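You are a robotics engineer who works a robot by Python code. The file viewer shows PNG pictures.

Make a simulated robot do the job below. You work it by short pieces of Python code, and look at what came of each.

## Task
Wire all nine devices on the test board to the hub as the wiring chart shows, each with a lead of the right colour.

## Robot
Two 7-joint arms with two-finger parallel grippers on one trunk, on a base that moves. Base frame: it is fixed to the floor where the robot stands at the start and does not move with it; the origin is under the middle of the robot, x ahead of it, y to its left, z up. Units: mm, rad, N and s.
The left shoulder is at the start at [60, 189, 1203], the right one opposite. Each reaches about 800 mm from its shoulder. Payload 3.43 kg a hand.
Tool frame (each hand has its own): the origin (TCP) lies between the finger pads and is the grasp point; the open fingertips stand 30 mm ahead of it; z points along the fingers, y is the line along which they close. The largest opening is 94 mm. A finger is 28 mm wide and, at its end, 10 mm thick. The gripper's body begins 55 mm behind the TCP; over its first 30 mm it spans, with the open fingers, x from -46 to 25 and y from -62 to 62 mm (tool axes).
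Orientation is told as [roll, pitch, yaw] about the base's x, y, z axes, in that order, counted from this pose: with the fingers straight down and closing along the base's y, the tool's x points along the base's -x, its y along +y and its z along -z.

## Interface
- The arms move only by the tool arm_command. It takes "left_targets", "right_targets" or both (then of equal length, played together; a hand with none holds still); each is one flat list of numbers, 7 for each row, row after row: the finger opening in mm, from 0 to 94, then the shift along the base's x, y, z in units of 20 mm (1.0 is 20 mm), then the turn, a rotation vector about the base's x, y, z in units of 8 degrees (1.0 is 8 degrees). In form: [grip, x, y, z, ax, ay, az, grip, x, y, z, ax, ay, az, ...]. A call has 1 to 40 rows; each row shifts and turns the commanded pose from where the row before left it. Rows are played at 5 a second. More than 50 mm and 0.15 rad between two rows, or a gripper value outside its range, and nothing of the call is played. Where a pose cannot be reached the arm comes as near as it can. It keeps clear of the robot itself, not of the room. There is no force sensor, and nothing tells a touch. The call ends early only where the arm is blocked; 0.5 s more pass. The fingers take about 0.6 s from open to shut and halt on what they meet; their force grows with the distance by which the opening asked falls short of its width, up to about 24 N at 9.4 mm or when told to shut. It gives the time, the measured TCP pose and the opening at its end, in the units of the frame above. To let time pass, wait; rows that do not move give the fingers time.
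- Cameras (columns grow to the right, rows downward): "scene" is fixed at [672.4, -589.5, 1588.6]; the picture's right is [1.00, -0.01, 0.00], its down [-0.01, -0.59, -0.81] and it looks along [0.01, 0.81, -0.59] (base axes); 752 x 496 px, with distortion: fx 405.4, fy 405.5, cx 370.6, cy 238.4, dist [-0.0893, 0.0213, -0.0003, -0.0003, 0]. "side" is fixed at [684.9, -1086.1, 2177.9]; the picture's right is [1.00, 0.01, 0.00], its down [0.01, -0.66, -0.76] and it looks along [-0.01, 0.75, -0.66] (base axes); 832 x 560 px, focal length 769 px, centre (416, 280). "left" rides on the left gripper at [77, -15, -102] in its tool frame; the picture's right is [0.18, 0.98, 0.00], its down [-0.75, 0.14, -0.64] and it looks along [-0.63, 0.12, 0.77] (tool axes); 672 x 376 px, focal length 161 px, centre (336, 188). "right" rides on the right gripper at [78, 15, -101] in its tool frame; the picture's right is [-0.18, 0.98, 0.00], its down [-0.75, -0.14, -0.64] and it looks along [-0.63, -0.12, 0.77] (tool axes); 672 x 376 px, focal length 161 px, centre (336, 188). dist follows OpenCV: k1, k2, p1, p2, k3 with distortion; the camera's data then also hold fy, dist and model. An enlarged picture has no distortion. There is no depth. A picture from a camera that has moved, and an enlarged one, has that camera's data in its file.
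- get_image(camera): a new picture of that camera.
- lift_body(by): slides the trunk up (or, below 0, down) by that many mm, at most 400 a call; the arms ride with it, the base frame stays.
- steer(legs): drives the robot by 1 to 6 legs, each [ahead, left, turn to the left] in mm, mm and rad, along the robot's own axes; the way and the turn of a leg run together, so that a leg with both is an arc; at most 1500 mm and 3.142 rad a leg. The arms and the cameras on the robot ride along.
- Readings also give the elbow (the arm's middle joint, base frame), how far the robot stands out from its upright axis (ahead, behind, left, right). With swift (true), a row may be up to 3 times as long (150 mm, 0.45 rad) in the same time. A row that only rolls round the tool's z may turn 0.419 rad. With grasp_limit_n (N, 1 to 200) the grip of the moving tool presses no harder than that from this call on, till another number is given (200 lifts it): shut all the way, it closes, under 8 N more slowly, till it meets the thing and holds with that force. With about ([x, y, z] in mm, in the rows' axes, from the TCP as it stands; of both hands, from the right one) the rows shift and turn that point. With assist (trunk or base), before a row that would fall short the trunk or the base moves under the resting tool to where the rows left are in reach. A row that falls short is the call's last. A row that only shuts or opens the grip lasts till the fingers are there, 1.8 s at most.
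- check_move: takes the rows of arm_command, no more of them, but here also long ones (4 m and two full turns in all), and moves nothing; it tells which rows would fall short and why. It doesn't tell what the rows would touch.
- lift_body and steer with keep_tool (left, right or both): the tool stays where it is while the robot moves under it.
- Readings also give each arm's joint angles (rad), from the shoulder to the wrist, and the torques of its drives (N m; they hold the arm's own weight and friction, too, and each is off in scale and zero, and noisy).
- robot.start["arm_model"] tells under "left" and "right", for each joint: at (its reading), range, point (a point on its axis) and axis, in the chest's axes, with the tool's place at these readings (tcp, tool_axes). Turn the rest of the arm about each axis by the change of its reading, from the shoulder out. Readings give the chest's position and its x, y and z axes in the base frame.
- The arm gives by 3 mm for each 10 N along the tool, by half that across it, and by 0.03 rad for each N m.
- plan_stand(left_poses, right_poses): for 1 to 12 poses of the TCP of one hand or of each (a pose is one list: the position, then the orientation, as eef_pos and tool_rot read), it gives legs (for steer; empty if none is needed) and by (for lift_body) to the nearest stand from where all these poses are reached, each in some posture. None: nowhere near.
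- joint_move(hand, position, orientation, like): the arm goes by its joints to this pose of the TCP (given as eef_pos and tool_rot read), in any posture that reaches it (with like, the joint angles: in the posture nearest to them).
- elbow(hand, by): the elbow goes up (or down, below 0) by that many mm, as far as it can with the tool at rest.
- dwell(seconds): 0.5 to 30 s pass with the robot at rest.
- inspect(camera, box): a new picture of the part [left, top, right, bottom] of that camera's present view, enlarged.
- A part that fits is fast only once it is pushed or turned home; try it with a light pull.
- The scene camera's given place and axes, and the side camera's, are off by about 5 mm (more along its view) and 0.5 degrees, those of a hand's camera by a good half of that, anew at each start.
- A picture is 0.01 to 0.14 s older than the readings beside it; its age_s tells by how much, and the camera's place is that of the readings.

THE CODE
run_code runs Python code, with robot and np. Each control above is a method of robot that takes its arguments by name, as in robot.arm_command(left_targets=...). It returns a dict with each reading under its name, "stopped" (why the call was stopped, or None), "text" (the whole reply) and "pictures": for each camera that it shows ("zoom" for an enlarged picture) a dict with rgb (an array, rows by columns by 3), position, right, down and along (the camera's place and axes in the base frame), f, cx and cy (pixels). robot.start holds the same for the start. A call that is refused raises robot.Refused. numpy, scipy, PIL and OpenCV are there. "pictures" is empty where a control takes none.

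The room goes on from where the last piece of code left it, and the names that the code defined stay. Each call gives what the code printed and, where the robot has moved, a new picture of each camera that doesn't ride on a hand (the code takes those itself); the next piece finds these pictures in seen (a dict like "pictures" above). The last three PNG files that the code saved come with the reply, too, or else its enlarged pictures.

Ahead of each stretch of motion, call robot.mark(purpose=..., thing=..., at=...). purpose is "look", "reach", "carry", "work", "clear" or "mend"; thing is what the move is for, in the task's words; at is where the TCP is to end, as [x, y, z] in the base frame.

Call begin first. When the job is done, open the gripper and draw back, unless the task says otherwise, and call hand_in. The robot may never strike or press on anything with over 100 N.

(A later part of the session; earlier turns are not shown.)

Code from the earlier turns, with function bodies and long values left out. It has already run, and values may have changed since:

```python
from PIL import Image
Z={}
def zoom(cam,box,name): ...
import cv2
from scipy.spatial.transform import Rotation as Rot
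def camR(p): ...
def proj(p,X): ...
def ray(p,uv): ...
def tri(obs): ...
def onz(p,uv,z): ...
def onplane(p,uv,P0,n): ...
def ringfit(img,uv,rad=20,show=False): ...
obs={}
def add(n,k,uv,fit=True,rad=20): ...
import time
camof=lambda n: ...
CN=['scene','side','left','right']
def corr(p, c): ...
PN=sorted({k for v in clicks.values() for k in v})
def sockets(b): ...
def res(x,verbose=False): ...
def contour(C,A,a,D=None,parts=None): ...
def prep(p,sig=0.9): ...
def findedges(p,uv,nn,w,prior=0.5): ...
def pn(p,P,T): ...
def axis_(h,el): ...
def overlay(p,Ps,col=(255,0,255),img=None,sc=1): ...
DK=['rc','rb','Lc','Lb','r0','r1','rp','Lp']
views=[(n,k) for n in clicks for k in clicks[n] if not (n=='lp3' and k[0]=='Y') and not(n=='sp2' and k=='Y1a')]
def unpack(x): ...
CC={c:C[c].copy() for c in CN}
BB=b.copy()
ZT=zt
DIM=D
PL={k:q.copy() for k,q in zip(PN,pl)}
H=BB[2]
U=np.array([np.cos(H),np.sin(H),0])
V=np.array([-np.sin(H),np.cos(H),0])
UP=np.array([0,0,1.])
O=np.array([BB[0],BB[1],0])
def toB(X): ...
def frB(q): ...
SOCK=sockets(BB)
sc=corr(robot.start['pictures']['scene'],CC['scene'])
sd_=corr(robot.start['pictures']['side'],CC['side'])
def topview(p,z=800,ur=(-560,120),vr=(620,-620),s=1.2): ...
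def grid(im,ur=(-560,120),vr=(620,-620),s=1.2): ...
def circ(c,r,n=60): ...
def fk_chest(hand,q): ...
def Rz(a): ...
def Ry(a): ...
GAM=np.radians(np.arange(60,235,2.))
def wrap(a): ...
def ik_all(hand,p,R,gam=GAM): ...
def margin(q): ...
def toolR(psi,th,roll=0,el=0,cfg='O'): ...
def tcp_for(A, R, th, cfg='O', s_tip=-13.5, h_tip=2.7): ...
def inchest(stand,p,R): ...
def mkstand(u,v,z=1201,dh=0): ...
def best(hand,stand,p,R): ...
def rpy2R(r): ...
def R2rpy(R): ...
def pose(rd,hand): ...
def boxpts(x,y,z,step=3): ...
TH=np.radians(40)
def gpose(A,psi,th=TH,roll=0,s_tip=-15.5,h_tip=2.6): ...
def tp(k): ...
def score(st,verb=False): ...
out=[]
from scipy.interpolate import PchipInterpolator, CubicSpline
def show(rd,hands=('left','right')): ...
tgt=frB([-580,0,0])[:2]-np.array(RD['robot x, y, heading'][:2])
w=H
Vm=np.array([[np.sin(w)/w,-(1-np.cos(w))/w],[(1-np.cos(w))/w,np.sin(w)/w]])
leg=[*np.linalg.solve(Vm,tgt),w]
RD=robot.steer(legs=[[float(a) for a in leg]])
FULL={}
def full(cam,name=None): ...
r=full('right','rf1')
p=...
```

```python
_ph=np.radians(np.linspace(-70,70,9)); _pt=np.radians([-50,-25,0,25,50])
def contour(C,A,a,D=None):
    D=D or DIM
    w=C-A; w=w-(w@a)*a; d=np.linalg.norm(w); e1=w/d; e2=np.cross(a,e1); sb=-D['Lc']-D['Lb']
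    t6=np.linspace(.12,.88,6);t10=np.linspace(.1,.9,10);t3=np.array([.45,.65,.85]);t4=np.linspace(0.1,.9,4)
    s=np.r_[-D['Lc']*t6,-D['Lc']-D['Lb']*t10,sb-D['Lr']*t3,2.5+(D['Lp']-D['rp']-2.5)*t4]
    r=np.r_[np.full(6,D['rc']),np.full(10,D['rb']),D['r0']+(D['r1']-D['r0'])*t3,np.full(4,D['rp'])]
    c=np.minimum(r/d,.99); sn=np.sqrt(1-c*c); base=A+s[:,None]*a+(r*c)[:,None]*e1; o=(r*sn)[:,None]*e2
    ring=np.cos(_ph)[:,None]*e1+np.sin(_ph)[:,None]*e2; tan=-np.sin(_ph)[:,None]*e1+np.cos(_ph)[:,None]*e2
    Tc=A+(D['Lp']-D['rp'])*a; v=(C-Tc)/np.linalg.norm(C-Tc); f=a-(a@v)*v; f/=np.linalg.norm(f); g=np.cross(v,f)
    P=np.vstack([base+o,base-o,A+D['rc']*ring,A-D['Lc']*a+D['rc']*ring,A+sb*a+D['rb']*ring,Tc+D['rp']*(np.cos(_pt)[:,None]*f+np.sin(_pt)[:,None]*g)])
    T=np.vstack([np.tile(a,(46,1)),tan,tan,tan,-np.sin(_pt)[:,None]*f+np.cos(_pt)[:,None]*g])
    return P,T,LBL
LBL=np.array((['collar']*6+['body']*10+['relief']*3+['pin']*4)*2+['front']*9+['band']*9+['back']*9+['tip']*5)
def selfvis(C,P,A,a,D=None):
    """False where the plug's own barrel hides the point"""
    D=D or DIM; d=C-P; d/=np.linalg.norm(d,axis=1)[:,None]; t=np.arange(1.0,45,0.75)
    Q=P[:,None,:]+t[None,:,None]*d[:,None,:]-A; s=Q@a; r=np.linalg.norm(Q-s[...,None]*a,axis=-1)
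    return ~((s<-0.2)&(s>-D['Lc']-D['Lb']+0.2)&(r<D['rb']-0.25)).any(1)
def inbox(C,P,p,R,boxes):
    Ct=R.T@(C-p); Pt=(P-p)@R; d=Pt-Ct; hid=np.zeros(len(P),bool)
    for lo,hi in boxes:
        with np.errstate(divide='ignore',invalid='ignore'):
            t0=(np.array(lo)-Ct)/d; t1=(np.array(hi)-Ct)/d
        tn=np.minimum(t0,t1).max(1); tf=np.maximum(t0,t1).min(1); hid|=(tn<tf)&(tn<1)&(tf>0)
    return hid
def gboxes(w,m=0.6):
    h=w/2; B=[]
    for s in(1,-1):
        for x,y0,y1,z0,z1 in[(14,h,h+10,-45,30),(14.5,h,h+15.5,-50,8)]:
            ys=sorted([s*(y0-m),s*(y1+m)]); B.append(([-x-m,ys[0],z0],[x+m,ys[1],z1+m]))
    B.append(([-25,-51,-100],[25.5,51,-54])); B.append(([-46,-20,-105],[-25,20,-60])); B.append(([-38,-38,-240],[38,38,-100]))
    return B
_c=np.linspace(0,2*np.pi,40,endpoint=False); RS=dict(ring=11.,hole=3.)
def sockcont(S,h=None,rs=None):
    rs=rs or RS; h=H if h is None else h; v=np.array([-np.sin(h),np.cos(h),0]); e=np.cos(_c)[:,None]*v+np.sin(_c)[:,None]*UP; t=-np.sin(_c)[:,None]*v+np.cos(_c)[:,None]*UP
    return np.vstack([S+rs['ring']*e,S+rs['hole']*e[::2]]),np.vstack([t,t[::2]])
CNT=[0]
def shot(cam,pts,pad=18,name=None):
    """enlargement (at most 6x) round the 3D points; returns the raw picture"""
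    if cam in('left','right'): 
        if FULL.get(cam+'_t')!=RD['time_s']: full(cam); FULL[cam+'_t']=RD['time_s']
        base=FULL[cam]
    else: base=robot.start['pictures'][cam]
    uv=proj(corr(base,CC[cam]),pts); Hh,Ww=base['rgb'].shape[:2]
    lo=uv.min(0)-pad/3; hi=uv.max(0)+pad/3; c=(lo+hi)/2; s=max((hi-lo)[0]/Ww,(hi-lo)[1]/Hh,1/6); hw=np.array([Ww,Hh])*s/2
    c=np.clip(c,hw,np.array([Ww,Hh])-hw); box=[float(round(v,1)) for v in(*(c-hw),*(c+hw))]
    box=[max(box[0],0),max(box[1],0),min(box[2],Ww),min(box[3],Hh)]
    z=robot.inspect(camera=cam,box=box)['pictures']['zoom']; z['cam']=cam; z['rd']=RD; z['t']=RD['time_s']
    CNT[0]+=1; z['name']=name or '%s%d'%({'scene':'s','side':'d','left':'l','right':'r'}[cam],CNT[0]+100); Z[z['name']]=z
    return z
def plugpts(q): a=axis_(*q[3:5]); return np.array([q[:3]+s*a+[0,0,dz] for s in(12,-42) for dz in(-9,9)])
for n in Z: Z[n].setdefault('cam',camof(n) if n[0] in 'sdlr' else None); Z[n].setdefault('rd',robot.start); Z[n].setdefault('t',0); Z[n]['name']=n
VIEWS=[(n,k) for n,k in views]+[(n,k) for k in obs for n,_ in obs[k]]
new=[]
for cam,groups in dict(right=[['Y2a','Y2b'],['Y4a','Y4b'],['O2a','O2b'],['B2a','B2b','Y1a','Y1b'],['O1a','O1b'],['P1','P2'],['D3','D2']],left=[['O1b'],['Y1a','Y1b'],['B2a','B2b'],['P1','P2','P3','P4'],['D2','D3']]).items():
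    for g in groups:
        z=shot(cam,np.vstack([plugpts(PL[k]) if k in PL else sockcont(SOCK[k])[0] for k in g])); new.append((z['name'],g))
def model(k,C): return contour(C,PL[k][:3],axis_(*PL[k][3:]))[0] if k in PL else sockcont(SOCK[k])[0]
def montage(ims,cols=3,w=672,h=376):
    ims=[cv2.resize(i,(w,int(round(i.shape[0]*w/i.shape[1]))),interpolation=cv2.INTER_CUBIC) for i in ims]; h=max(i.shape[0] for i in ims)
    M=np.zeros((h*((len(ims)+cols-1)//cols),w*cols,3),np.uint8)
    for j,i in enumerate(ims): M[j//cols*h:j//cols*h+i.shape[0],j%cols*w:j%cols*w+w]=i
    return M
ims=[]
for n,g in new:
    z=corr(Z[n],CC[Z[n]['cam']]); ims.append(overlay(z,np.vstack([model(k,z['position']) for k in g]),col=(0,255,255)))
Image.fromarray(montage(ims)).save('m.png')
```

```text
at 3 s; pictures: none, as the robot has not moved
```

View /workdir/runs/start0/m.png

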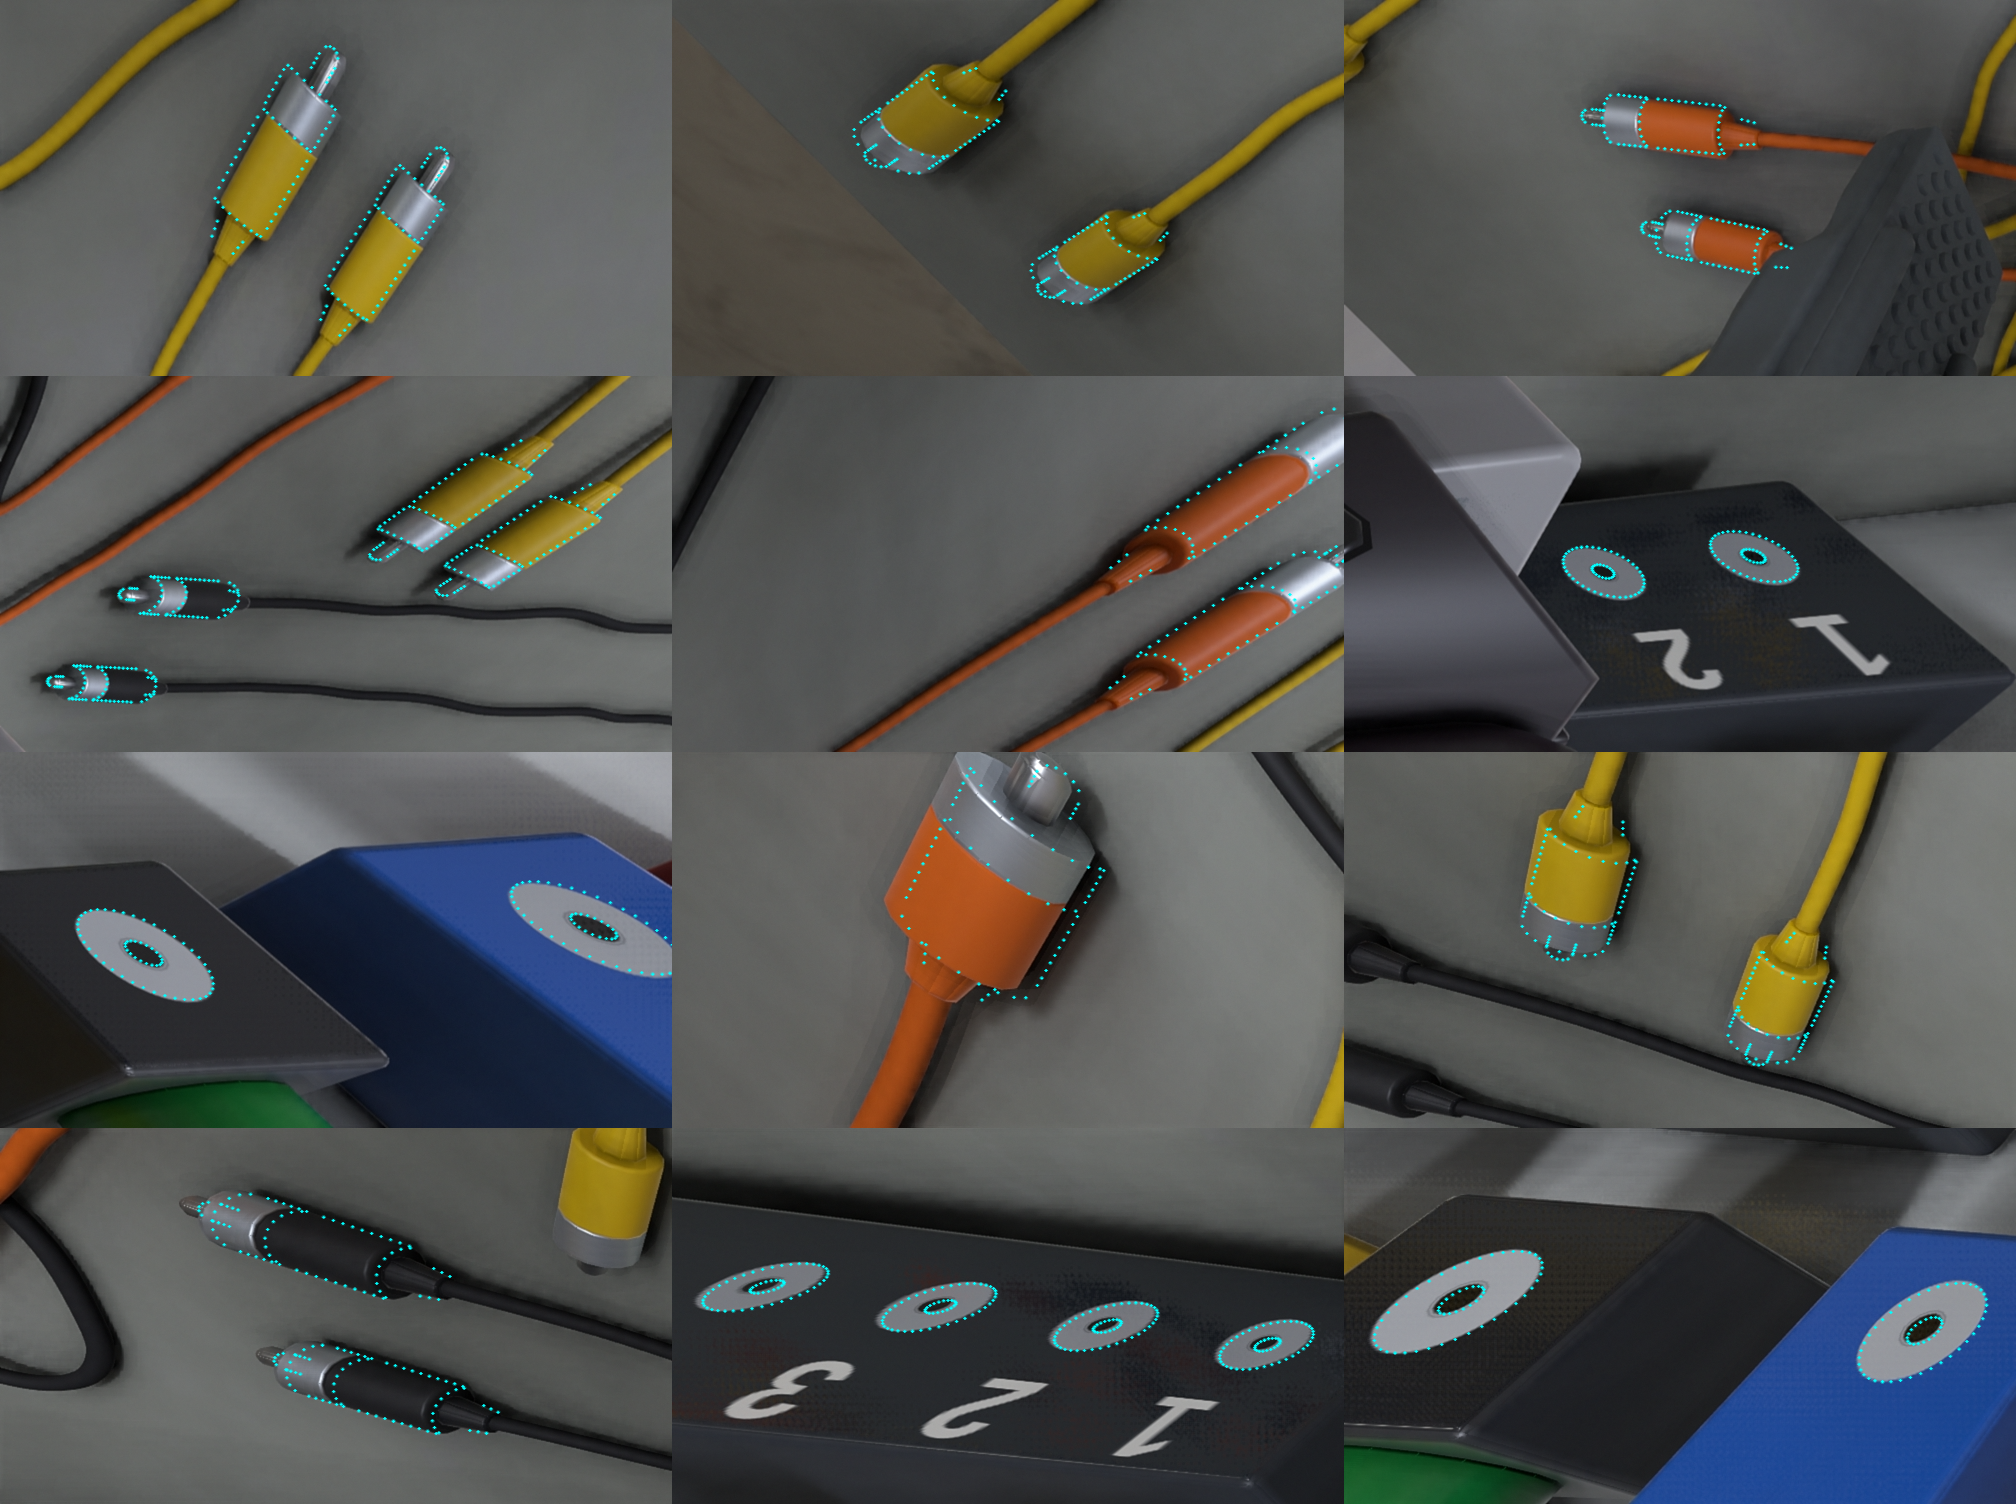

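```python
PAR={}; PRI={}
for c in CN:
    PAR['c_'+c]=CC[c].copy(); PRI['c_'+c]=(np.zeros(6),np.array([4,4,7,.007,.007,.007]) if c in('scene','side') else np.array([2.5,2.5,4,.005,.005,.005]))
PAR['board']=np.r_[BB,11,3]; PRI['board']=(PAR['board'].copy(),np.array([20,20,.1,20,20,1,1,1,1,1,1]))
PAR['dim']=np.array([DIM[k] for k in DK]); PRI['dim']=(PAR['dim'].copy(),np.full(8,.5))
PAR['zt']=np.array([ZT]); PRI['zt']=(PAR['zt'].copy(),np.array([10.]))
ONTABLE=set(PN)
for k in PN:
    PAR[k]=PL[k].copy()
    if k in('O2a','O2b','Y4a','Y4b'): PAR[k][2]=ZT; PAR[k][4]=0
def camkey(z): return 'n_%s_%s'%(z['cam'],z['t']) if z['cam'] in('left','right') else None
def getcam(z,P=None):
    P=P or PAR; c=P['c_'+z['cam']]; k=camkey(z)
    if k in P: c=c+P[k]
    return corr(z,c)
def objcont(k,C,P):
    if k in SOCK: b=P['board']; return sockcont(sockets(b[:9])[k],b[2],dict(ring=b[9],hole=b[10]))
    D=dict(DIM); D.update(zip(DK,P['dim'])); q=P[k]; return contour(C,q[:3],axis_(*q[3:5]),D)[:2]
def deps(n,k):
    z=Z[n]; d=['c_'+z['cam']]+([camkey(z)] if camkey(z) else [])
    return d+(['board'] if k in SOCK else ['dim',k])
def measure(n,k,wmm,wmin=2):
    z=Z[n]; c=getcam(z); C=c['position']; P,T=objcont(k,C,PAR); uv,nn=pn(c,P,T)
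    scale=c['f']/((P.mean(0)-C)@camR(c)[2])
    off,st=findedges(z,uv,nn,float(np.clip(np.ceil(wmm*scale),wmin,25)))
    wt=np.clip(st/15,0,1)
    if k not in SOCK: wt*=selfvis(C,P,PAR[k][:3],axis_(*PAR[k][3:5]))
    for h in('left','right'): wt*=~inbox(C,P,*pose(z['rd'],h),gboxes(z['rd'][h+'_grip_width']+(1.5 if z['rd'][h+'_grip_width']<20 else 0)))
    for kk in z.get('occ',[]):
        if kk!=k: wt*=selfvis(C,P,PAR[kk][:3],axis_(*PAR[kk][3:5]),dict(DIM,rb=8.2))
    return uv+off[:,None]*nn,nn,wt
def vres(n,k,m,P):
    c=getcam(Z[n],P); X,_=objcont(k,c['position'],P); return ((proj(c,X)-m[0])*m[1]).sum(1)
def solveBA(views,free=None,ws=(3,2,1,.6),extra=None,verb=True,sig=2.0):
    for n,k in views:
        ck=camkey(Z[n])
        if ck and ck not in PAR: PAR[ck]=np.zeros(6); PRI[ck]=(np.zeros(6),np.array([.25,.25,.25,.0012,.0012,.0012]))
    keys=[]
    for n,k in views:
        for d in deps(n,k):
            if d not in keys and (free is None or d in free): keys.append(d)
    if free is None or 'zt' in free: keys.append('zt')
    for d in (free or []):
        if d not in keys and d in PAR: keys.append(d)
    idx={};N=0
    for d in keys: idx[d]=slice(N,N+len(PAR[d])); N+=len(PAR[d])
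    def jac(f,ds):
        r0=f(PAR); J={}
        for d in ds:
            if d not in idx: continue
            if d.startswith('n_') and 'c_'+d.split('_')[1] in J and len(r0)>20: J[d]=J['c_'+d.split('_')[1]]; continue
            Jd=np.zeros((len(r0),len(PAR[d])))
            for i in range(len(PAR[d])):
                P=dict(PAR); P[d]=PAR[d].copy(); P[d][i]+=1e-4; Jd[:,i]=(f(P)-r0)/1e-4
            J[d]=Jd
        return r0,J
    for w in ws:
        M={v:measure(*v,w) for v in views}; lin=[]
        for v in views: lin.append((v,*jac(lambda P:vres(*v,M[v],P),deps(*v))))
        ex=[]
        for k in keys:
            if k in ONTABLE: ex.append(jac(lambda P:np.array([(P[k][2]-31*min(0,-1*-np.sin(P[k][4]))*0-31*max(0,np.sin(P[k][4]))-P['zt'][0])/0.25,P[k][4]/0.04]),[k,'zt']))
        for f,ds in (extra or []): ex.append(jac(f,ds))
        dx=np.zeros(N)
        for it in range(6):
            A=np.eye(N)*1e-6; g=np.zeros(N); stats={}
            for v,r0,J in lin+[(None,)+e for e in ex]:
                r=r0+sum((J[d]@dx[idx[d]] for d in J),0*r0)
                if v is None: W=np.ones(len(r))
                else:
                    cs=max(0.7,6/(1+it*2)*min(w,1.5)); W=M[v][2]/(1+(r/cs)**2)/sig**2; ok=M[v][2]>0.3; stats[v]=(ok.sum(),np.median(np.abs(r[ok])) if ok.any() else -1)
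                for d in J:
                    g[idx[d]]+=J[d].T@(W*r0)
                    for e in J: A[idx[d],idx[e]]+=J[d].T@(W[:,None]*J[e])
            for d in keys:
                if d in PRI: mu,s=PRI[d]; A[idx[d],idx[d]]+=np.diag(1/s**2); g[idx[d]]+=(PAR[d]-mu)/s**2
            dx=-np.linalg.solve(A,g)
        for d in keys: PAR[d]=PAR[d]+dx[idx[d]]
    cov=np.linalg.inv(A); SD={d:np.sqrt(np.diag(cov))[idx[d]] for d in keys}
    sync()
    if verb: print('fit:',' '.join('%s/%s:%d,%.1f'%(*v,*s) for v,s in stats.items() if verb==2 or s[1]>0.8))
    return SD
def sync():
    global ZT,H,U,V,O,BB
    for c in CN: CC[c]=PAR['c_'+c].copy()
    ZT=PAR['zt'][0]; BB=PAR['board'][:9]; H=BB[2]; U=np.array([np.cos(H),np.sin(H),0]); V=np.array([-np.sin(H),np.cos(H),0]); O=np.array([BB[0],BB[1],0])
    SOCK.update(sockets(BB)); DIM.update(zip(DK,PAR['dim'])); RS.update(ring=PAR['board'][9],hole=PAR['board'][10])
    for k in PN: PL[k]=PAR[k]
def rep(SD=None):
    for c in CN: print(c,CC[c][:3],np.degrees(CC[c][3:]),SD['c_'+c][:3] if SD and 'c_'+c in SD else '')
    print('board',PAR['board'],'zt',ZT,'dim',PAR['dim'])
    if SD: print('sd',SD['board'][:5],SD['zt'])
def ovl(views,cols=3,w=672,name='m'):
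    ims=[]
    for n in dict.fromkeys(v[0] for v in views):
        c=getcam(Z[n]); im=c['rgb']
        for v in views:
            if v[0]==n:
                P=objcont(v[1],c['position'],PAR)[0]; ok=measure(*v,.6)[2]>0.05
                if ok.any(): im=overlay(c,P[ok],col=(0,255,255),img=im)
        ims.append(im)
    Image.fromarray(montage(ims,min(cols,len(ims)),w)).save(name+'.png')
NV=[(n,k) for n,g in new for k in g]; VIEWS+=NV
t0=time.time(); SD=solveBA(VIEWS,ws=(3,3,2,1.5,1,.6,.6)); print(time.time()-t0); rep(SD)
for k in PAR:
    if k.startswith('n_'): print(k,PAR[k])
for k in PN: print(k,toB(PL[k][:3]),np.degrees([wrap(PL[k][3]-H),PL[k][4]]))
ovl(NV)
```

```text
fit: 
12.665939092636108
scene [-3.555  3.011  0.806] [ 0.081 -0.223 -0.465] [2.01  1.728 2.758]
side [-1.664  0.537  0.565] [-0.276 -0.081 -0.063] [2.665 1.826 4.029]
left [-0.007 -0.567 -2.551] [-0.125 -0.179  0.061] [0.88  1.289 1.648]
right [-0.118  3.772  5.285] [-0.113 -0.11  -0.087] [1.506 1.37  1.823]
board [858.677 393.036   0.539 852.548 971.646  48.036  98.065   0.052  -0.078  11.2     3.05 ] zt 804.6826643453131 dim [ 7.383  7.411 10.035 21.688  4.512  3.103  0.678  8.107]
sd [1.642 1.496 0.002 1.978 1.916] [1.99]
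n_left_0 [-0.022 -0.112 -0.048  0.001 -0.    -0.   ]
n_right_0 [ 0.041  0.098  0.035 -0.001  0.     0.   ]
n_right_2.9 [-0.042 -0.061 -0.015  0.001 -0.001 -0.   ]
n_left_2.9 [ 0.022  0.106  0.038 -0.001  0.     0.   ]
B1a [-408.75   273.448  804.726] [-143.846   -0.516]
B1b [-381.022  238.082  804.843] [-142.924    0.281]
B2a [-118.643  156.433  804.981] [-104.682    0.61 ]
B2b [-76.017 145.222 804.952] [-104.782    0.538]
B3a [-396.583   61.001  805.135] [-178.936    0.821]
B3b [-395.785  100.265  805.11 ] [172.136   0.87 ]
O1a [-295.989  250.962  805.002] [129.059   0.543]
O1b [-261.487  277.538  804.888] [131.731   0.452]
O2a [-232.582 -341.148  804.692] [-109.787    0.145]
O2b [-192.282 -346.299  804.717] [-112.148   -4.743]
Y1a [-127.999  241.356  804.787] [-32.791  -0.36 ]
Y1b [-104.639  278.675  804.696] [-32.722  -0.632]
Y2a [-326.898 -119.829  804.715] [133.482  -0.073]
Y2b [-303.007  -95.708  804.996] [134.048   0.6  ]
Y3a [-117.939 -434.416  804.913] [-73.343   0.436]
Y3b [ -81.586 -409.77   804.69 ] [-77.499  -0.486]
Y4a [-300.041 -451.708  804.784] [-73.241   0.211]
Y4b [-257.855 -438.736  804.793] [-73.161   0.284]
at 3 s; pictures: none, as the robot has not moved
```

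```python
PAR['dim'][6:8]=[2.5,9.0]; PRI['dim']=(PAR['dim'].copy(),np.array([.3,.3,.3,.3,.3,.3,.01,.01])); sync()
_measure=measure
def measure(n,k,wmm,wmin=2):
    e,nn,wt=_measure(n,k,wmm,wmin)
    if k not in SOCK: wt=wt*np.where(LBL=='pin',0.15,np.where(LBL=='tip',0.4,1))
    return e,nn,wt
CAMT={'left':np.array([77.5,-14.8,-101.]),'right':np.array([78,14.8,-101.])}
ims=[]
for h in['right','left']:
    p,R=pose(RD,h); w=RD[h+'_grip_width']/2
    for s in(-1,1):
        G=boxpts((-14,14),sorted((s*w,s*(w+10))),(-30,30),2)
        z=shot(h,G@R.T+p); ims.append(overlay(getcam(z),G@R.T+p,col=(0,255,255),sc=1.5)); print(z['name'])
Image.fromarray(montage(ims,2,1008)).save('m2.png')
```

```text
r113
r114
l115
l116
at 3 s; pictures: none, as the robot has not moved
```

View /workdir/runs/start0/m2.png

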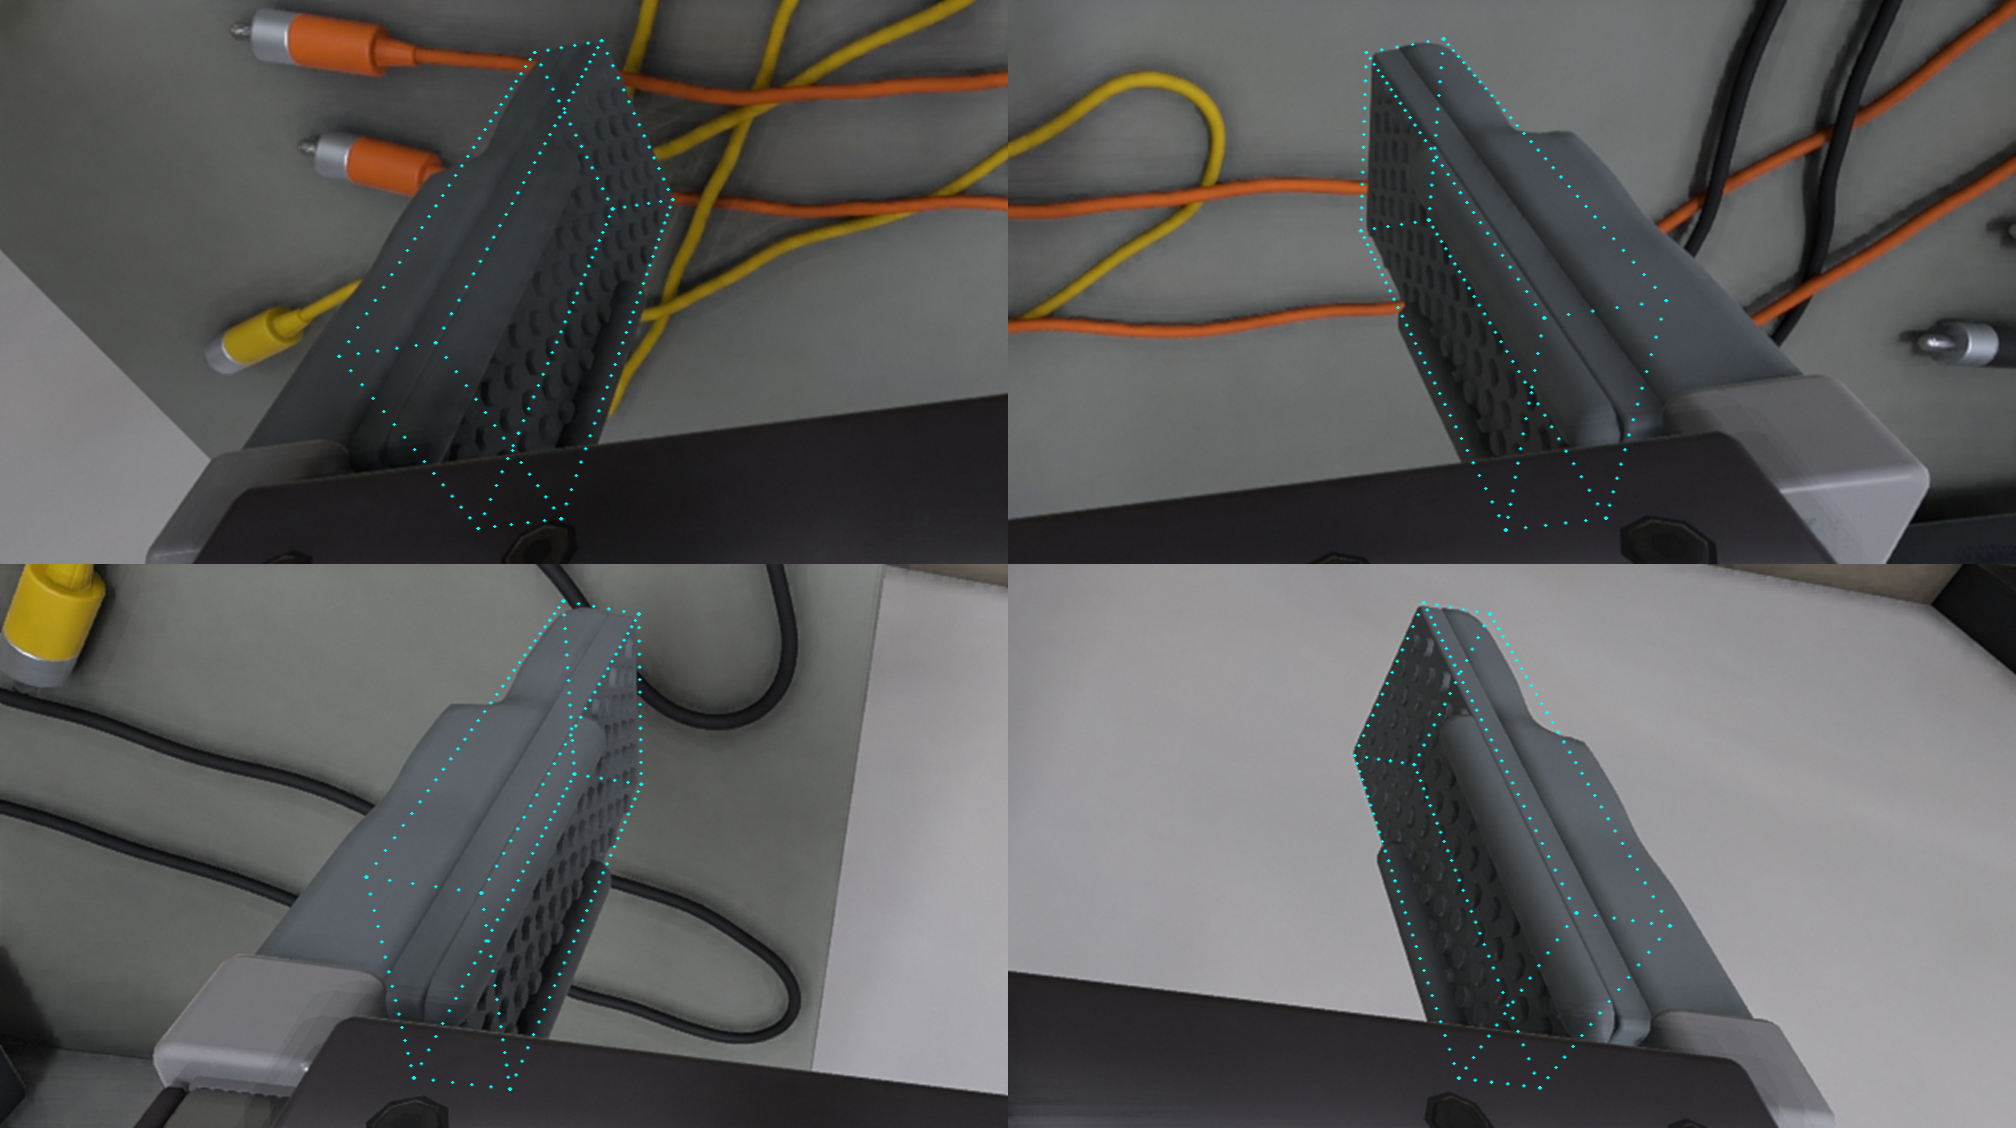

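```python
SD=solveBA(VIEWS,ws=(1,.6,.6)); rep(SD)
CMD={h:pose(RD,h) for h in('left','right')}; GRIP={'left':94.,'right':94.}
def vec(p,R,g,ref=None):
    e=R2rpy(R); 
    if ref is not None: e[2]=ref+wrap(e[2]-ref)
    return np.r_[p,e,g]
def plan(hand,wps,vmax=40.,wmax=0.135,start=None,nmin=2,ease=2.5):
    """wps: list of (p,R,grip); smooth path through them, eased at both ends; yaw is unwrapped way point by way point"""
    p0,R0_,g0=start or (*CMD[hand],GRIP[hand]); X=[vec(p0,R0_,g0)]
    for p,R,g in wps: X.append(vec(p,R,g,X[-1][5]))
    X=np.array(X); d=np.diff(X,axis=0); L=np.maximum(np.maximum(np.linalg.norm(d[:,:3],axis=1)/vmax,np.linalg.norm(d[:,3:6],axis=1)/wmax),0.05)
    s=np.r_[0,np.cumsum(L**0.75)]; Xb=X.copy(); Xb[:,:3]=toB(X[:,:3]); f=PchipInterpolator(s,Xb) ; D=f(np.linspace(0,s[-1],600)); D[:,:3]=frB(D[:,:3])
    Rs=Rot.from_euler('xyz',D[:,3:6]); dl=np.maximum(np.linalg.norm(np.diff(D[:,:3],axis=0),axis=1)/vmax,(Rs[1:]*Rs[:-1].inv()).magnitude()/wmax)+1e-9
    c=np.r_[0,np.cumsum(dl)]; T=c[-1]
    n=nmin
    while True:
        i=np.arange(n)+.5; v=np.minimum(1,np.minimum(i,n-i)/ease)
        if v.sum()>=T: break
        n+=1
    at=np.cumsum(v)/v.sum()*T; Y=np.stack([np.interp(at,c,D[:,j]) for j in range(7)],1); Y[-1]=X[-1]
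    return [(y[:3],rpy2R(y[3:6]),float(np.clip(y[6],0,94))) for y in Y]
def torows(hand,path,start=None):
    p,R=start or CMD[hand]; out=[]
    for q,Q,g in path:
        out+=[round(g,2),*((q-p)/20),*(Rot.from_matrix(Q@R.T).as_rotvec()/np.radians(8))]; p,R=q,Q
    return [float(round(v,5)) for v in out]
CAMS={'left':[],'right':[]}; LOG=[]
def go(hand,path,other=None,**kw):
    global RD
    oh='left' if hand=='right' else 'right'
    if other is not None:
        n=max(len(path),len(other)); path=path+[path[-1]]*(n-len(path)); other=other+[other[-1]]*(n-len(other))
    for i in range(0,len(path),40):
        a={hand+'_targets':torows(hand,path[i:i+40])}
        if other is not None: a[oh+'_targets']=torows(oh,other[i:i+40])
        RD=robot.arm_command(**a,**kw); last=path[i:i+40][-1]; CMD[hand]=last[:2]; GRIP[hand]=last[2]
        if other is not None: lo=other[i:i+40][-1]; CMD[oh]=lo[:2]; GRIP[oh]=lo[2]
        p,R=pose(RD,hand); e=p-CMD[hand][0]; er=Rot.from_matrix(R@CMD[hand][1].T).as_rotvec()
        LOG.append((hand,CMD[hand],RD))
        extra=[l for l in RD['text'].split('\n') if not any(l.startswith(s) for s in('time_s','left_','right_','trunk travel','robot x','stands out','chest'))]
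        print('%s %d rows t=%.1f at %s err %s rot %s grip %.1f q %s chest %.0f'%(hand,len(path[i:i+40]),RD['time_s'],toB(p).round(1),np.array([e@U,e@V,e[2]]).round(1),np.degrees(er).round(1),RD[hand+'_grip_width'],np.degrees(RD[hand+'_joint angles']).round(),RD['chest position'][2]),RD['stopped'] or '',*extra)
        if RD['stopped'] or np.linalg.norm(e)>12: CMD[hand]=(p,R); return False
    return True
def check(hand,path):
    k=int(np.ceil(len(path)/40)); sub=path[::-1][::k][::-1]
    return robot.check_move(**{hand+'_targets':torows(hand,sub)})['text']
def mark(purpose,thing,p): robot.mark(purpose=purpose,thing=thing,at=[float(round(a,1)) for a in p])
def grasp_pose(k,dpsi=0,th=TH,clear=1.0):
    A=PAR[k][:3].copy(); psi=PAR[k][3]; A[2]=ZT
    mid=A-24.5*axis_(psi,0); A=mid+24.5*axis_(psi+dpsi,0)
    return gpose(A,psi+dpsi,th,h_tip=14*np.sin(th)+clear-7.4)
def sock_pose(k,back,th=TH,roll=0): return gpose(SOCK[k]-back*U,H,th,roll)
def wp(u,v,z,psi,g,th=40): return (frB([u,v,z]),toolR(H+np.radians(psi),np.radians(th),cfg='U'),g)
pg,Rg=grasp_pose('O2b'); print(toB(pg))
p1=plan('right',[(pg+[0,0,35],Rg,32)])
pi_,Ri=sock_pose('P9',40)
p2=plan('right',[(pg,Rg,32)],start=p1[-1])
p3=plan('right',[(pg+[0,0,35],Rg,0),wp(-140,-255,895,-55,0),(pi_,Ri,0)],start=p2[-1])
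print(len(p1),len(p2),len(p3),check('right',p1+p2+p3+[(*sock_pose('P9',0),0)]))
for q in p3: print(toB(q[0]).round(),np.degrees(R2rpy(q[1])-[0,0,H]).round())
```

```text
fit: 
scene [-3.749  2.901  1.259] [ 0.083 -0.218 -0.471] [2.006 1.727 2.732]
side [-1.887  0.46   1.334] [-0.274 -0.077 -0.07 ] [2.667 1.832 3.985]
left [-0.062 -0.664 -2.674] [-0.151 -0.163  0.051] [0.888 1.291 1.649]
right [0.057 3.825 5.218] [-0.118 -0.11  -0.093] [1.493 1.371 1.823]
board [858.525 393.141   0.539 852.688 971.765  48.016  98.024   0.01   -0.1    11.195   3.049] zt 804.8363219709003 dim [ 7.385  7.411 10.064 21.681  4.497  3.097  2.501  9.001]
sd [1.628 1.501 0.002 1.977 1.916] [1.988]
[-179.138 -314.002  830.417]
18 3 18 right hand would fall short: row 37, 38 (row 37: joint 5, 7 at its end (1 is at the shoulder); short by 4.0 mm and 0.052 rad; another posture of the arm reaches the last pose; with assist the robot looks for a place from which the rows are in reach)
[-179. -314.  838.] [  -0.  -40. -112.]
[-179. -314.  862.] [  -0.  -40. -112.]
[-175. -307.  879.] [  -0.  -40. -105.]
[-170. -299.  884.] [  0. -40. -98.]
[-165. -292.  888.] [  0. -40. -90.]
[-160. -284.  891.] [  0. -40. -83.]
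[-155. -276.  893.] [ -0. -40. -75.]
[-150. -268.  894.] [  0. -40. -67.]
[-144. -260.  895.] [  0. -40. -60.]
[-137. -252.  895.] [  0. -40. -52.]
[-130. -243.  895.] [  0. -40. -44.]
[-122. -235.  894.] [  0. -40. -37.]
[-113. -226.  892.] [  0. -40. -29.]
[-104. -217.  890.] [ -0. -40. -21.]
[ -94. -208.  886.] [ -0. -40. -14.]
[ -83. -199.  882.] [  0. -40.  -6.]
[ -77. -194.  879.] [ -0. -40.  -2.]
[ -75. -192.  878.] [ -0. -40.   0.]
at 3 s; pictures: scene, side
```

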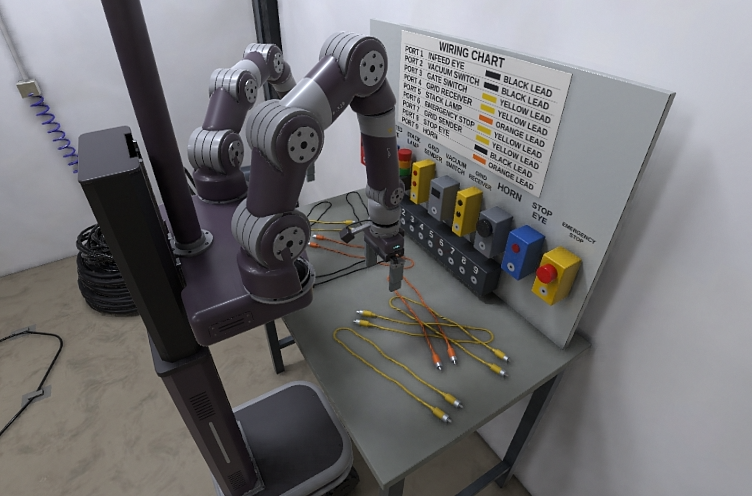

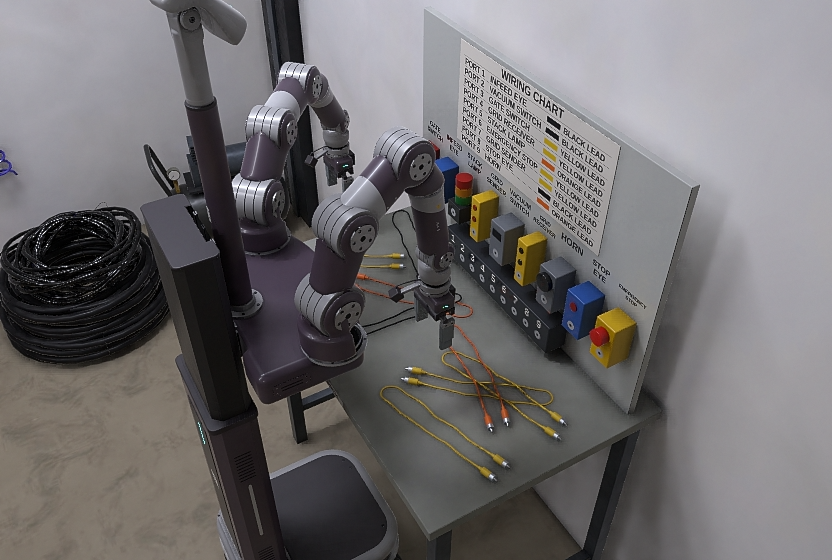

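```python
for w1 in [wp(-200,-165,960,3,80,28),wp(-180,-180,950,0,75,35),wp(-170,-200,940,-15,70,35)]:
    p1=plan('right',[w1,(pg+[0,0,35],Rg,32)])
    print(len(p1),check('right',p1+p2+p3+[(*sock_pose('P9',0),0)]))
```

```text
22 right hand would fall short: row 3, 21, 22 (row 3: joint 2, 5 at its end (1 is at the shoulder); short by 18.0 mm and 0.087 rad; another posture of the arm reaches the last pose; with assist the robot looks for a place from which the rows are in reach)
22 right hand would fall short: row 3, 4, 21, 22 (row 3: joint 2, 5 at its end (1 is at the shoulder); short by 22.0 mm and 0.122 rad; another posture of the arm reaches the last pose; with assist the robot looks for a place from which the rows are in reach)
21 right hand would fall short: row 21, 22 (row 21: joint 5, 7 at its end (1 is at the shoulder); short by 11.0 mm and 0.122 rad; another posture of the arm reaches the last pose; with assist the robot looks for a place from which the rows are in reach)
at 3 s; pictures: scene, side
```

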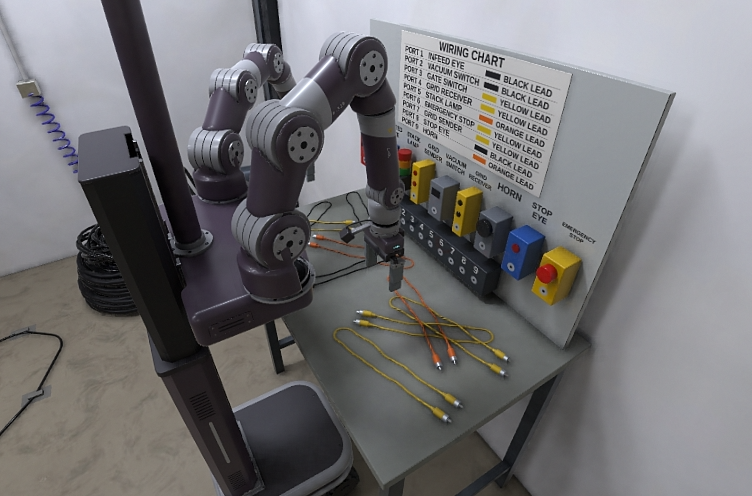

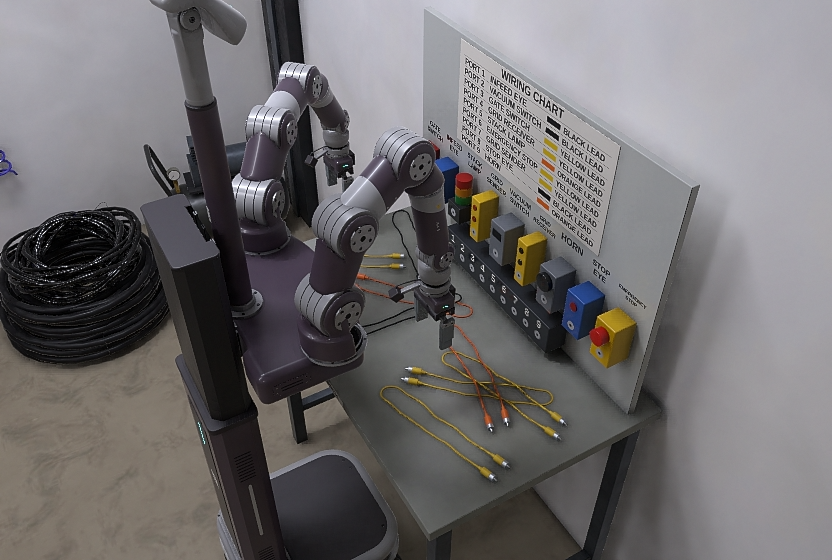

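```python
def chestRT(rd=None):
    rd=rd or RD; return np.array(rd['chest position'],float),np.array(rd['chest axes'],float).T
def fkw(hand,q,rd=None):
    c,Rc=chestRT(rd); p,R,pts=fk_chest(hand,q); return Rc@p+c,Rc@R,pts@Rc.T+c
print(fkw('right',RD['right_joint angles'])[0],RD['right_eef_pos'],fkw('left',RD['left_joint angles'])[0],RD['left_eef_pos']); print(np.array(RD['chest axes']))
```

```text
[702.987 141.478 972.35 ] [704.3, 143.5, 971.8] [439.03  728.867 943.429] [439.4, 730.8, 942.8]
[[ 0.858  0.514 -0.002]
 [-0.514  0.858 -0.001]
 [ 0.001  0.002  1.   ]]
at 3 s; pictures: none, as the robot has not moved
```

```python
def ikw(hand,p,R,gam=GAM):
    c,Rc=chestRT(); return ik_all(hand,Rc.T@(p-c),Rc.T@R,gam)
def bestq(hand,p,R):
    q=ikw(hand,p,R)[1]; return q[np.argmax(margin(q))]
def resample(D,vmax=40,wmax=.135,ease=2.5):
    P=np.array([d[0] for d in D]); Rs=Rot.from_matrix([d[1] for d in D]); G=np.array([d[2] for d in D])
    dl=np.maximum(np.linalg.norm(np.diff(P,axis=0),axis=1)/vmax,(Rs[1:]*Rs[:-1].inv()).magnitude()/wmax)+1e-9; c=np.r_[0,np.cumsum(dl)]; n=2
    while True:
        i=np.arange(n)+.5; v=np.minimum(1,np.minimum(i,n-i)/ease)
        if v.sum()>=c[-1]: break
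        n+=1
    idx=[int(np.argmin(np.abs(c-a))) for a in np.cumsum(v)/v.sum()*c[-1]]; idx[-1]=len(D)-1
    return [D[i] for i in idx]
def ss(t): t=np.clip(t,0,1); return t*t*(3-2*t)
def jplan(hand,pt,Rt,g,qt=None,tc=0.35,q6c=-22,lift=0):
    q0=np.array(RD[hand+'_joint angles']); qt=bestq(hand,pt,Rt) if qt is None else qt; D=[]
    a0=fkw(hand,q0); a1=fkw(hand,qt); e0=CMD[hand][0]-a0[0]; e1=pt-a1[0]
    r0=Rot.from_matrix(CMD[hand][1]@a0[1].T).as_rotvec(); r1=Rot.from_matrix(Rt@a1[1].T).as_rotvec()
    f6=PchipInterpolator([0,tc,1],[q0[5],np.radians(q6c),qt[5]])
    for t in np.linspace(0,1,500):
        q=q0+(qt-q0)*t; x=np.clip((t-tc*0.85)/(1-tc*0.85),0,1); x=x*x/(x+0.15)*1.15; q[4]=q0[4]+(qt[4]-q0[4])*x; q[5]=f6(t)
        p,R,_=fkw(hand,q); D.append((p+e0*(1-t)+e1*t+UP*lift*np.sin(np.pi*t**2),Rot.from_rotvec(r0*(1-t)+r1*t).as_matrix()@R,float(GRIP[hand]+(g-GRIP[hand])*ss(t))))
    D[-1]=(pt,Rt,float(g)); return resample(D)
print(np.degrees(bestq('right',pg+[0,0,35],Rg)))
p1=jplan('right',pg+[0,0,35],Rg,32)
for q in p1: print(toB(q[0]).round(),np.degrees(R2rpy(q[1])-[0,0,H]).round())
print(len(p1),check('right',p1+p2[-1:]+p3[1::2]+[(*sock_pose('P9',0),0)]))
```

```text
[  0.561  56.721  25.204  84.076 124.771 -46.561 -17.926]
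[-254. -134.  970.] [ 0. -1.  0.]
[-230. -132.  967.] [ 1. -6.  1.]
[-194. -130.  963.] [  2. -13.   2.]
[-156. -129.  961.] [  2. -20.   3.]
[-119. -130.  961.] [  2. -28.   5.]
[ -88. -139.  960.] [  2. -33.   2.]
[ -71. -154.  958.] [  2. -36.  -6.]
[ -59. -171.  956.] [  3. -39. -13.]
[ -51. -189.  954.] [  4. -41. -21.]
[ -46. -208.  952.] [  5. -42. -29.]
[ -45. -228.  949.] [  6. -44. -36.]
[ -47. -247.  945.] [  6. -45. -44.]
[ -53. -265.  940.] [  7. -45. -52.]
[ -61. -281.  934.] [  7. -46. -60.]
[ -73. -296.  928.] [  7. -46. -67.]
[ -86. -308.  921.] [  7. -46. -74.]
[-101. -317.  913.] [  6. -45. -81.]
[-118. -323.  904.] [  5. -45. -88.]
[-134. -325.  895.] [  4. -44. -95.]
[-151. -324.  885.] [   3.  -43. -101.]
[-168. -320.  874.] [   1.  -41. -107.]
[-176. -316.  868.] [   0.  -40. -111.]
[-179. -314.  865.] [  -0.  -40. -112.]
23 every row is in reach
at 3 s; pictures: scene, side
```

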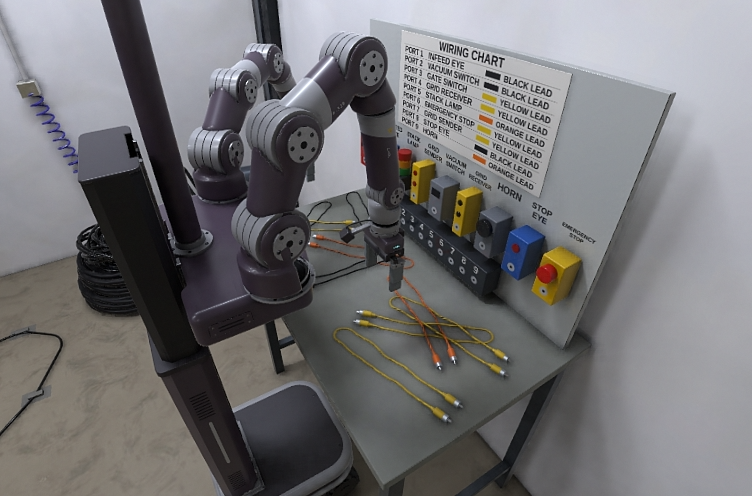

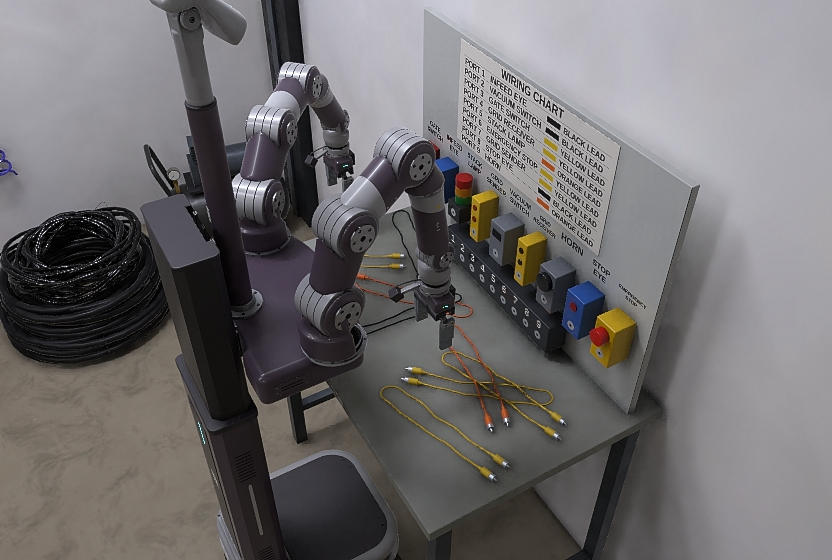

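```python
def gpts(w):
    h=w/2; P=[boxpts((-14,14),(h,h+10),(5,30),7),boxpts((-14,14),(-h-10,-h),(5,30),7),boxpts((-15,15),(h,h+16),(-55,5),10),boxpts((-15,15),(-h-16,-h),(-55,5),10)]
    B=[boxpts((-25,25),(-51,51),(-100,-55),10),boxpts((-46,-25),(-20,20),(-105,-62),10),boxpts((70,103),(-35,35),(-125,-92),11)]
    t=np.linspace(0,2*np.pi,16,endpoint=False)
    for z,r in[(-105,40),(-130,40),(-160,36),(-190,45),(-215,45),(-240,35)]: B.append(np.c_[r*np.cos(t),r*np.sin(t),t*0+z])
    return np.vstack(P),np.vstack(B)
OBST={'hub':([0,-236,822],[65,236,897]),'board':([65,-460,797],[85,460,1500]),'table':([-480,-490,770],[147,490,797.4]),'horn':([-11,-219,1005],[0,-173,1052]),'estop':([-21,-412,1009],[0,-374,1048])}
for i in range(9): v=(4-i)*98; OBST['dev%d'%(i+1)]=([-3,v-32,945],[65,v+32,1065])
PLUGGED={}
def clearance(path,hand=None,skip=()):
    ob=dict(OBST)
    for k in PLUGGED: s=toB(SOCK[k]); ob['plug'+k]=([-44,s[1]-8,s[2]-8],[0,s[1]+8,s[2]+8])
    c=toB(RD['chest position']); ob['trunk']=([c[0]-100,c[1]-265,c[2]-175],[c[0]+175,c[1]+265,c[2]-95])
    res={}
    for i,(p,R,g) in enumerate(path):
        for nm,G in zip(('finger','body'),gpts(max(g,15))):
            X=toB(G@R.T+p)
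            for k,(lo,hi) in ob.items():
                if k in skip: continue
                d=np.linalg.norm(np.maximum(np.maximum(lo-X,X-hi),0),axis=1).min()
                if d<res.get((nm,k),(1e9,))[0]: res[nm,k]=(d,i)
    return ' '.join('%s-%s %.0f@%d;'%(*k,*v) for k,v in sorted(res.items(),key=lambda a:a[1][0])[:5])+' of %d'%len(path)
def bend(path,off,pw=1.0):
    n=len(path); return [(p+np.array(off)*np.sin(np.pi*((i+1)/n)**pw)**2,R,g) for i,(p,R,g) in enumerate(path)]
def jplan(hand,pt,Rt,g,qt=None,tc=0.35,q6c=-22,pull=0,lift=0):
    q0=np.array(RD[hand+'_joint angles']); qt=bestq(hand,pt,Rt) if qt is None else qt; D=[]
    a0=fkw(hand,q0); a1=fkw(hand,qt); e0=CMD[hand][0]-a0[0]; e1=pt-a1[0]
    r0=Rot.from_matrix(CMD[hand][1]@a0[1].T).as_rotvec(); r1=Rot.from_matrix(Rt@a1[1].T).as_rotvec()
    f6=PchipInterpolator([0,tc,1],[q0[5],np.radians(q6c),qt[5]])
    for t in np.linspace(0,1,500):
        q=q0+(qt-q0)*t; x=np.clip((t-tc*0.85)/(1-tc*0.85),0,1); x=x*x/(x+0.15)*1.15; q[4]=q0[4]+(qt[4]-q0[4])*x; q[5]=f6(t)
        p,R,pts=fkw(hand,q); rad=pts[5]-pts[1]; rad[2]=0; rad/=np.linalg.norm(rad)
        D.append((p+e0*(1-t)+e1*t+(UP*lift-rad*pull)*np.sin(np.pi*t),Rot.from_rotvec(r0*(1-t)+r1*t).as_matrix()@R,float(GRIP[hand]+(g-GRIP[hand])*ss(t))))
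    D[-1]=(pt,Rt,float(g)); return resample(D)
p1=jplan('right',pg+[0,0,35],Rg,32,pull=90)
for q in p1[::2]: print(toB(q[0]).round(),np.degrees(R2rpy(q[1])-[0,0,H]).round())
print(clearance(p1)); print(clearance(p3))
print(len(p1),check('right',p1+p2[-1:]+p3[1::2]+[(*sock_pose('P9',0),0)]))
```

```text
[-257. -135.  970.] [ 0. -1.  0.]
[-226. -136.  963.] [  2. -13.   2.]
[-187. -140.  961.] [  2. -28.   5.]
[-157. -164.  958.] [  2. -36.  -6.]
[-140. -198.  954.] [  4. -41. -21.]
[-132. -234.  949.] [  6. -44. -36.]
[-132. -270.  940.] [  7. -45. -52.]
[-139. -299.  928.] [  7. -46. -67.]
[-150. -318.  913.] [  6. -45. -81.]
[-164. -326.  895.] [  4. -44. -95.]
[-176. -320.  874.] [   1.  -41. -107.]
[-179. -314.  865.] [  -0.  -40. -112.]
finger-table 36@22; body-trunk 44@0; body-table 72@22; body-horn 73@22; body-dev7 81@22; of 23
finger-table 9@0; finger-hub 45@17; body-table 45@0; body-horn 73@1; body-dev7 76@17; of 18
23 every row is in reach
at 3 s; pictures: scene, side
```

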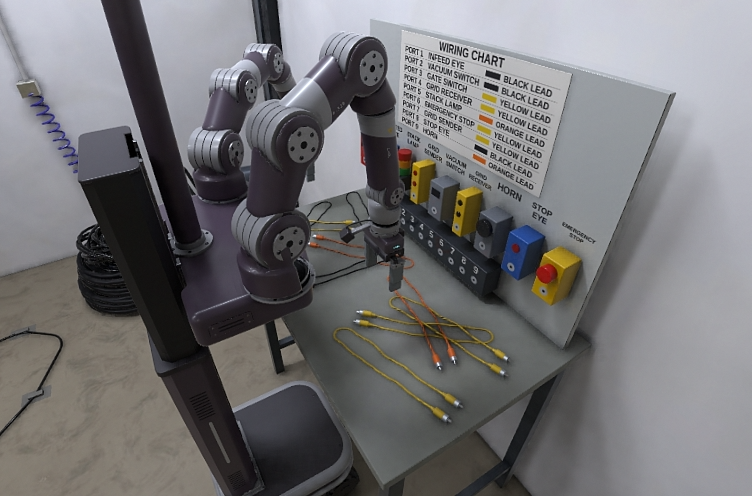

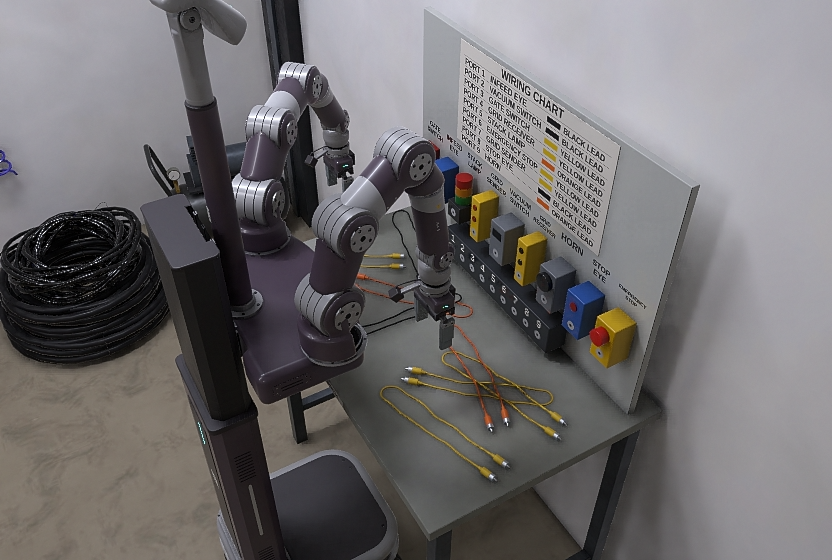

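```python
mark('reach','orange lead',pg)
go('right',p1)
full('right','rf2')
NV=[]
for g in [['O2a','O2b'],['Y3a','Y3b'],['Y4a','Y4b']]:
    z=shot('right',np.vstack([plugpts(PL[k]) for k in g])); NV+=[(z['name'],k) for k in g]
z=shot('right',np.vstack([sockcont(SOCK[k])[0] for k in ['P9']])); NV+=[(z['name'],'P9')]
for cam in ['scene','side']:
    z=shot(cam,np.vstack([plugpts(PL['O2b']),CMD['right'][0]])); NV+=[(z['name'],'O2b'),(z['name'],'O2a')]
ovl(NV)
Image.open('m.png').save('m.png')
```

```text
right 23 rows t=8.5 at [-181.1 -313.8  866.7] err [-2.   0.2  1.3] rot [-0.2 -0.2  0.3] grip 31.7 q [  1.  59.  20.  89. 123. -46. -16.] chest 1202  right joints allow a turn about the tool's z of: [3.491, -2.618]
at 9 s; pictures: scene, side, rf2.png
```

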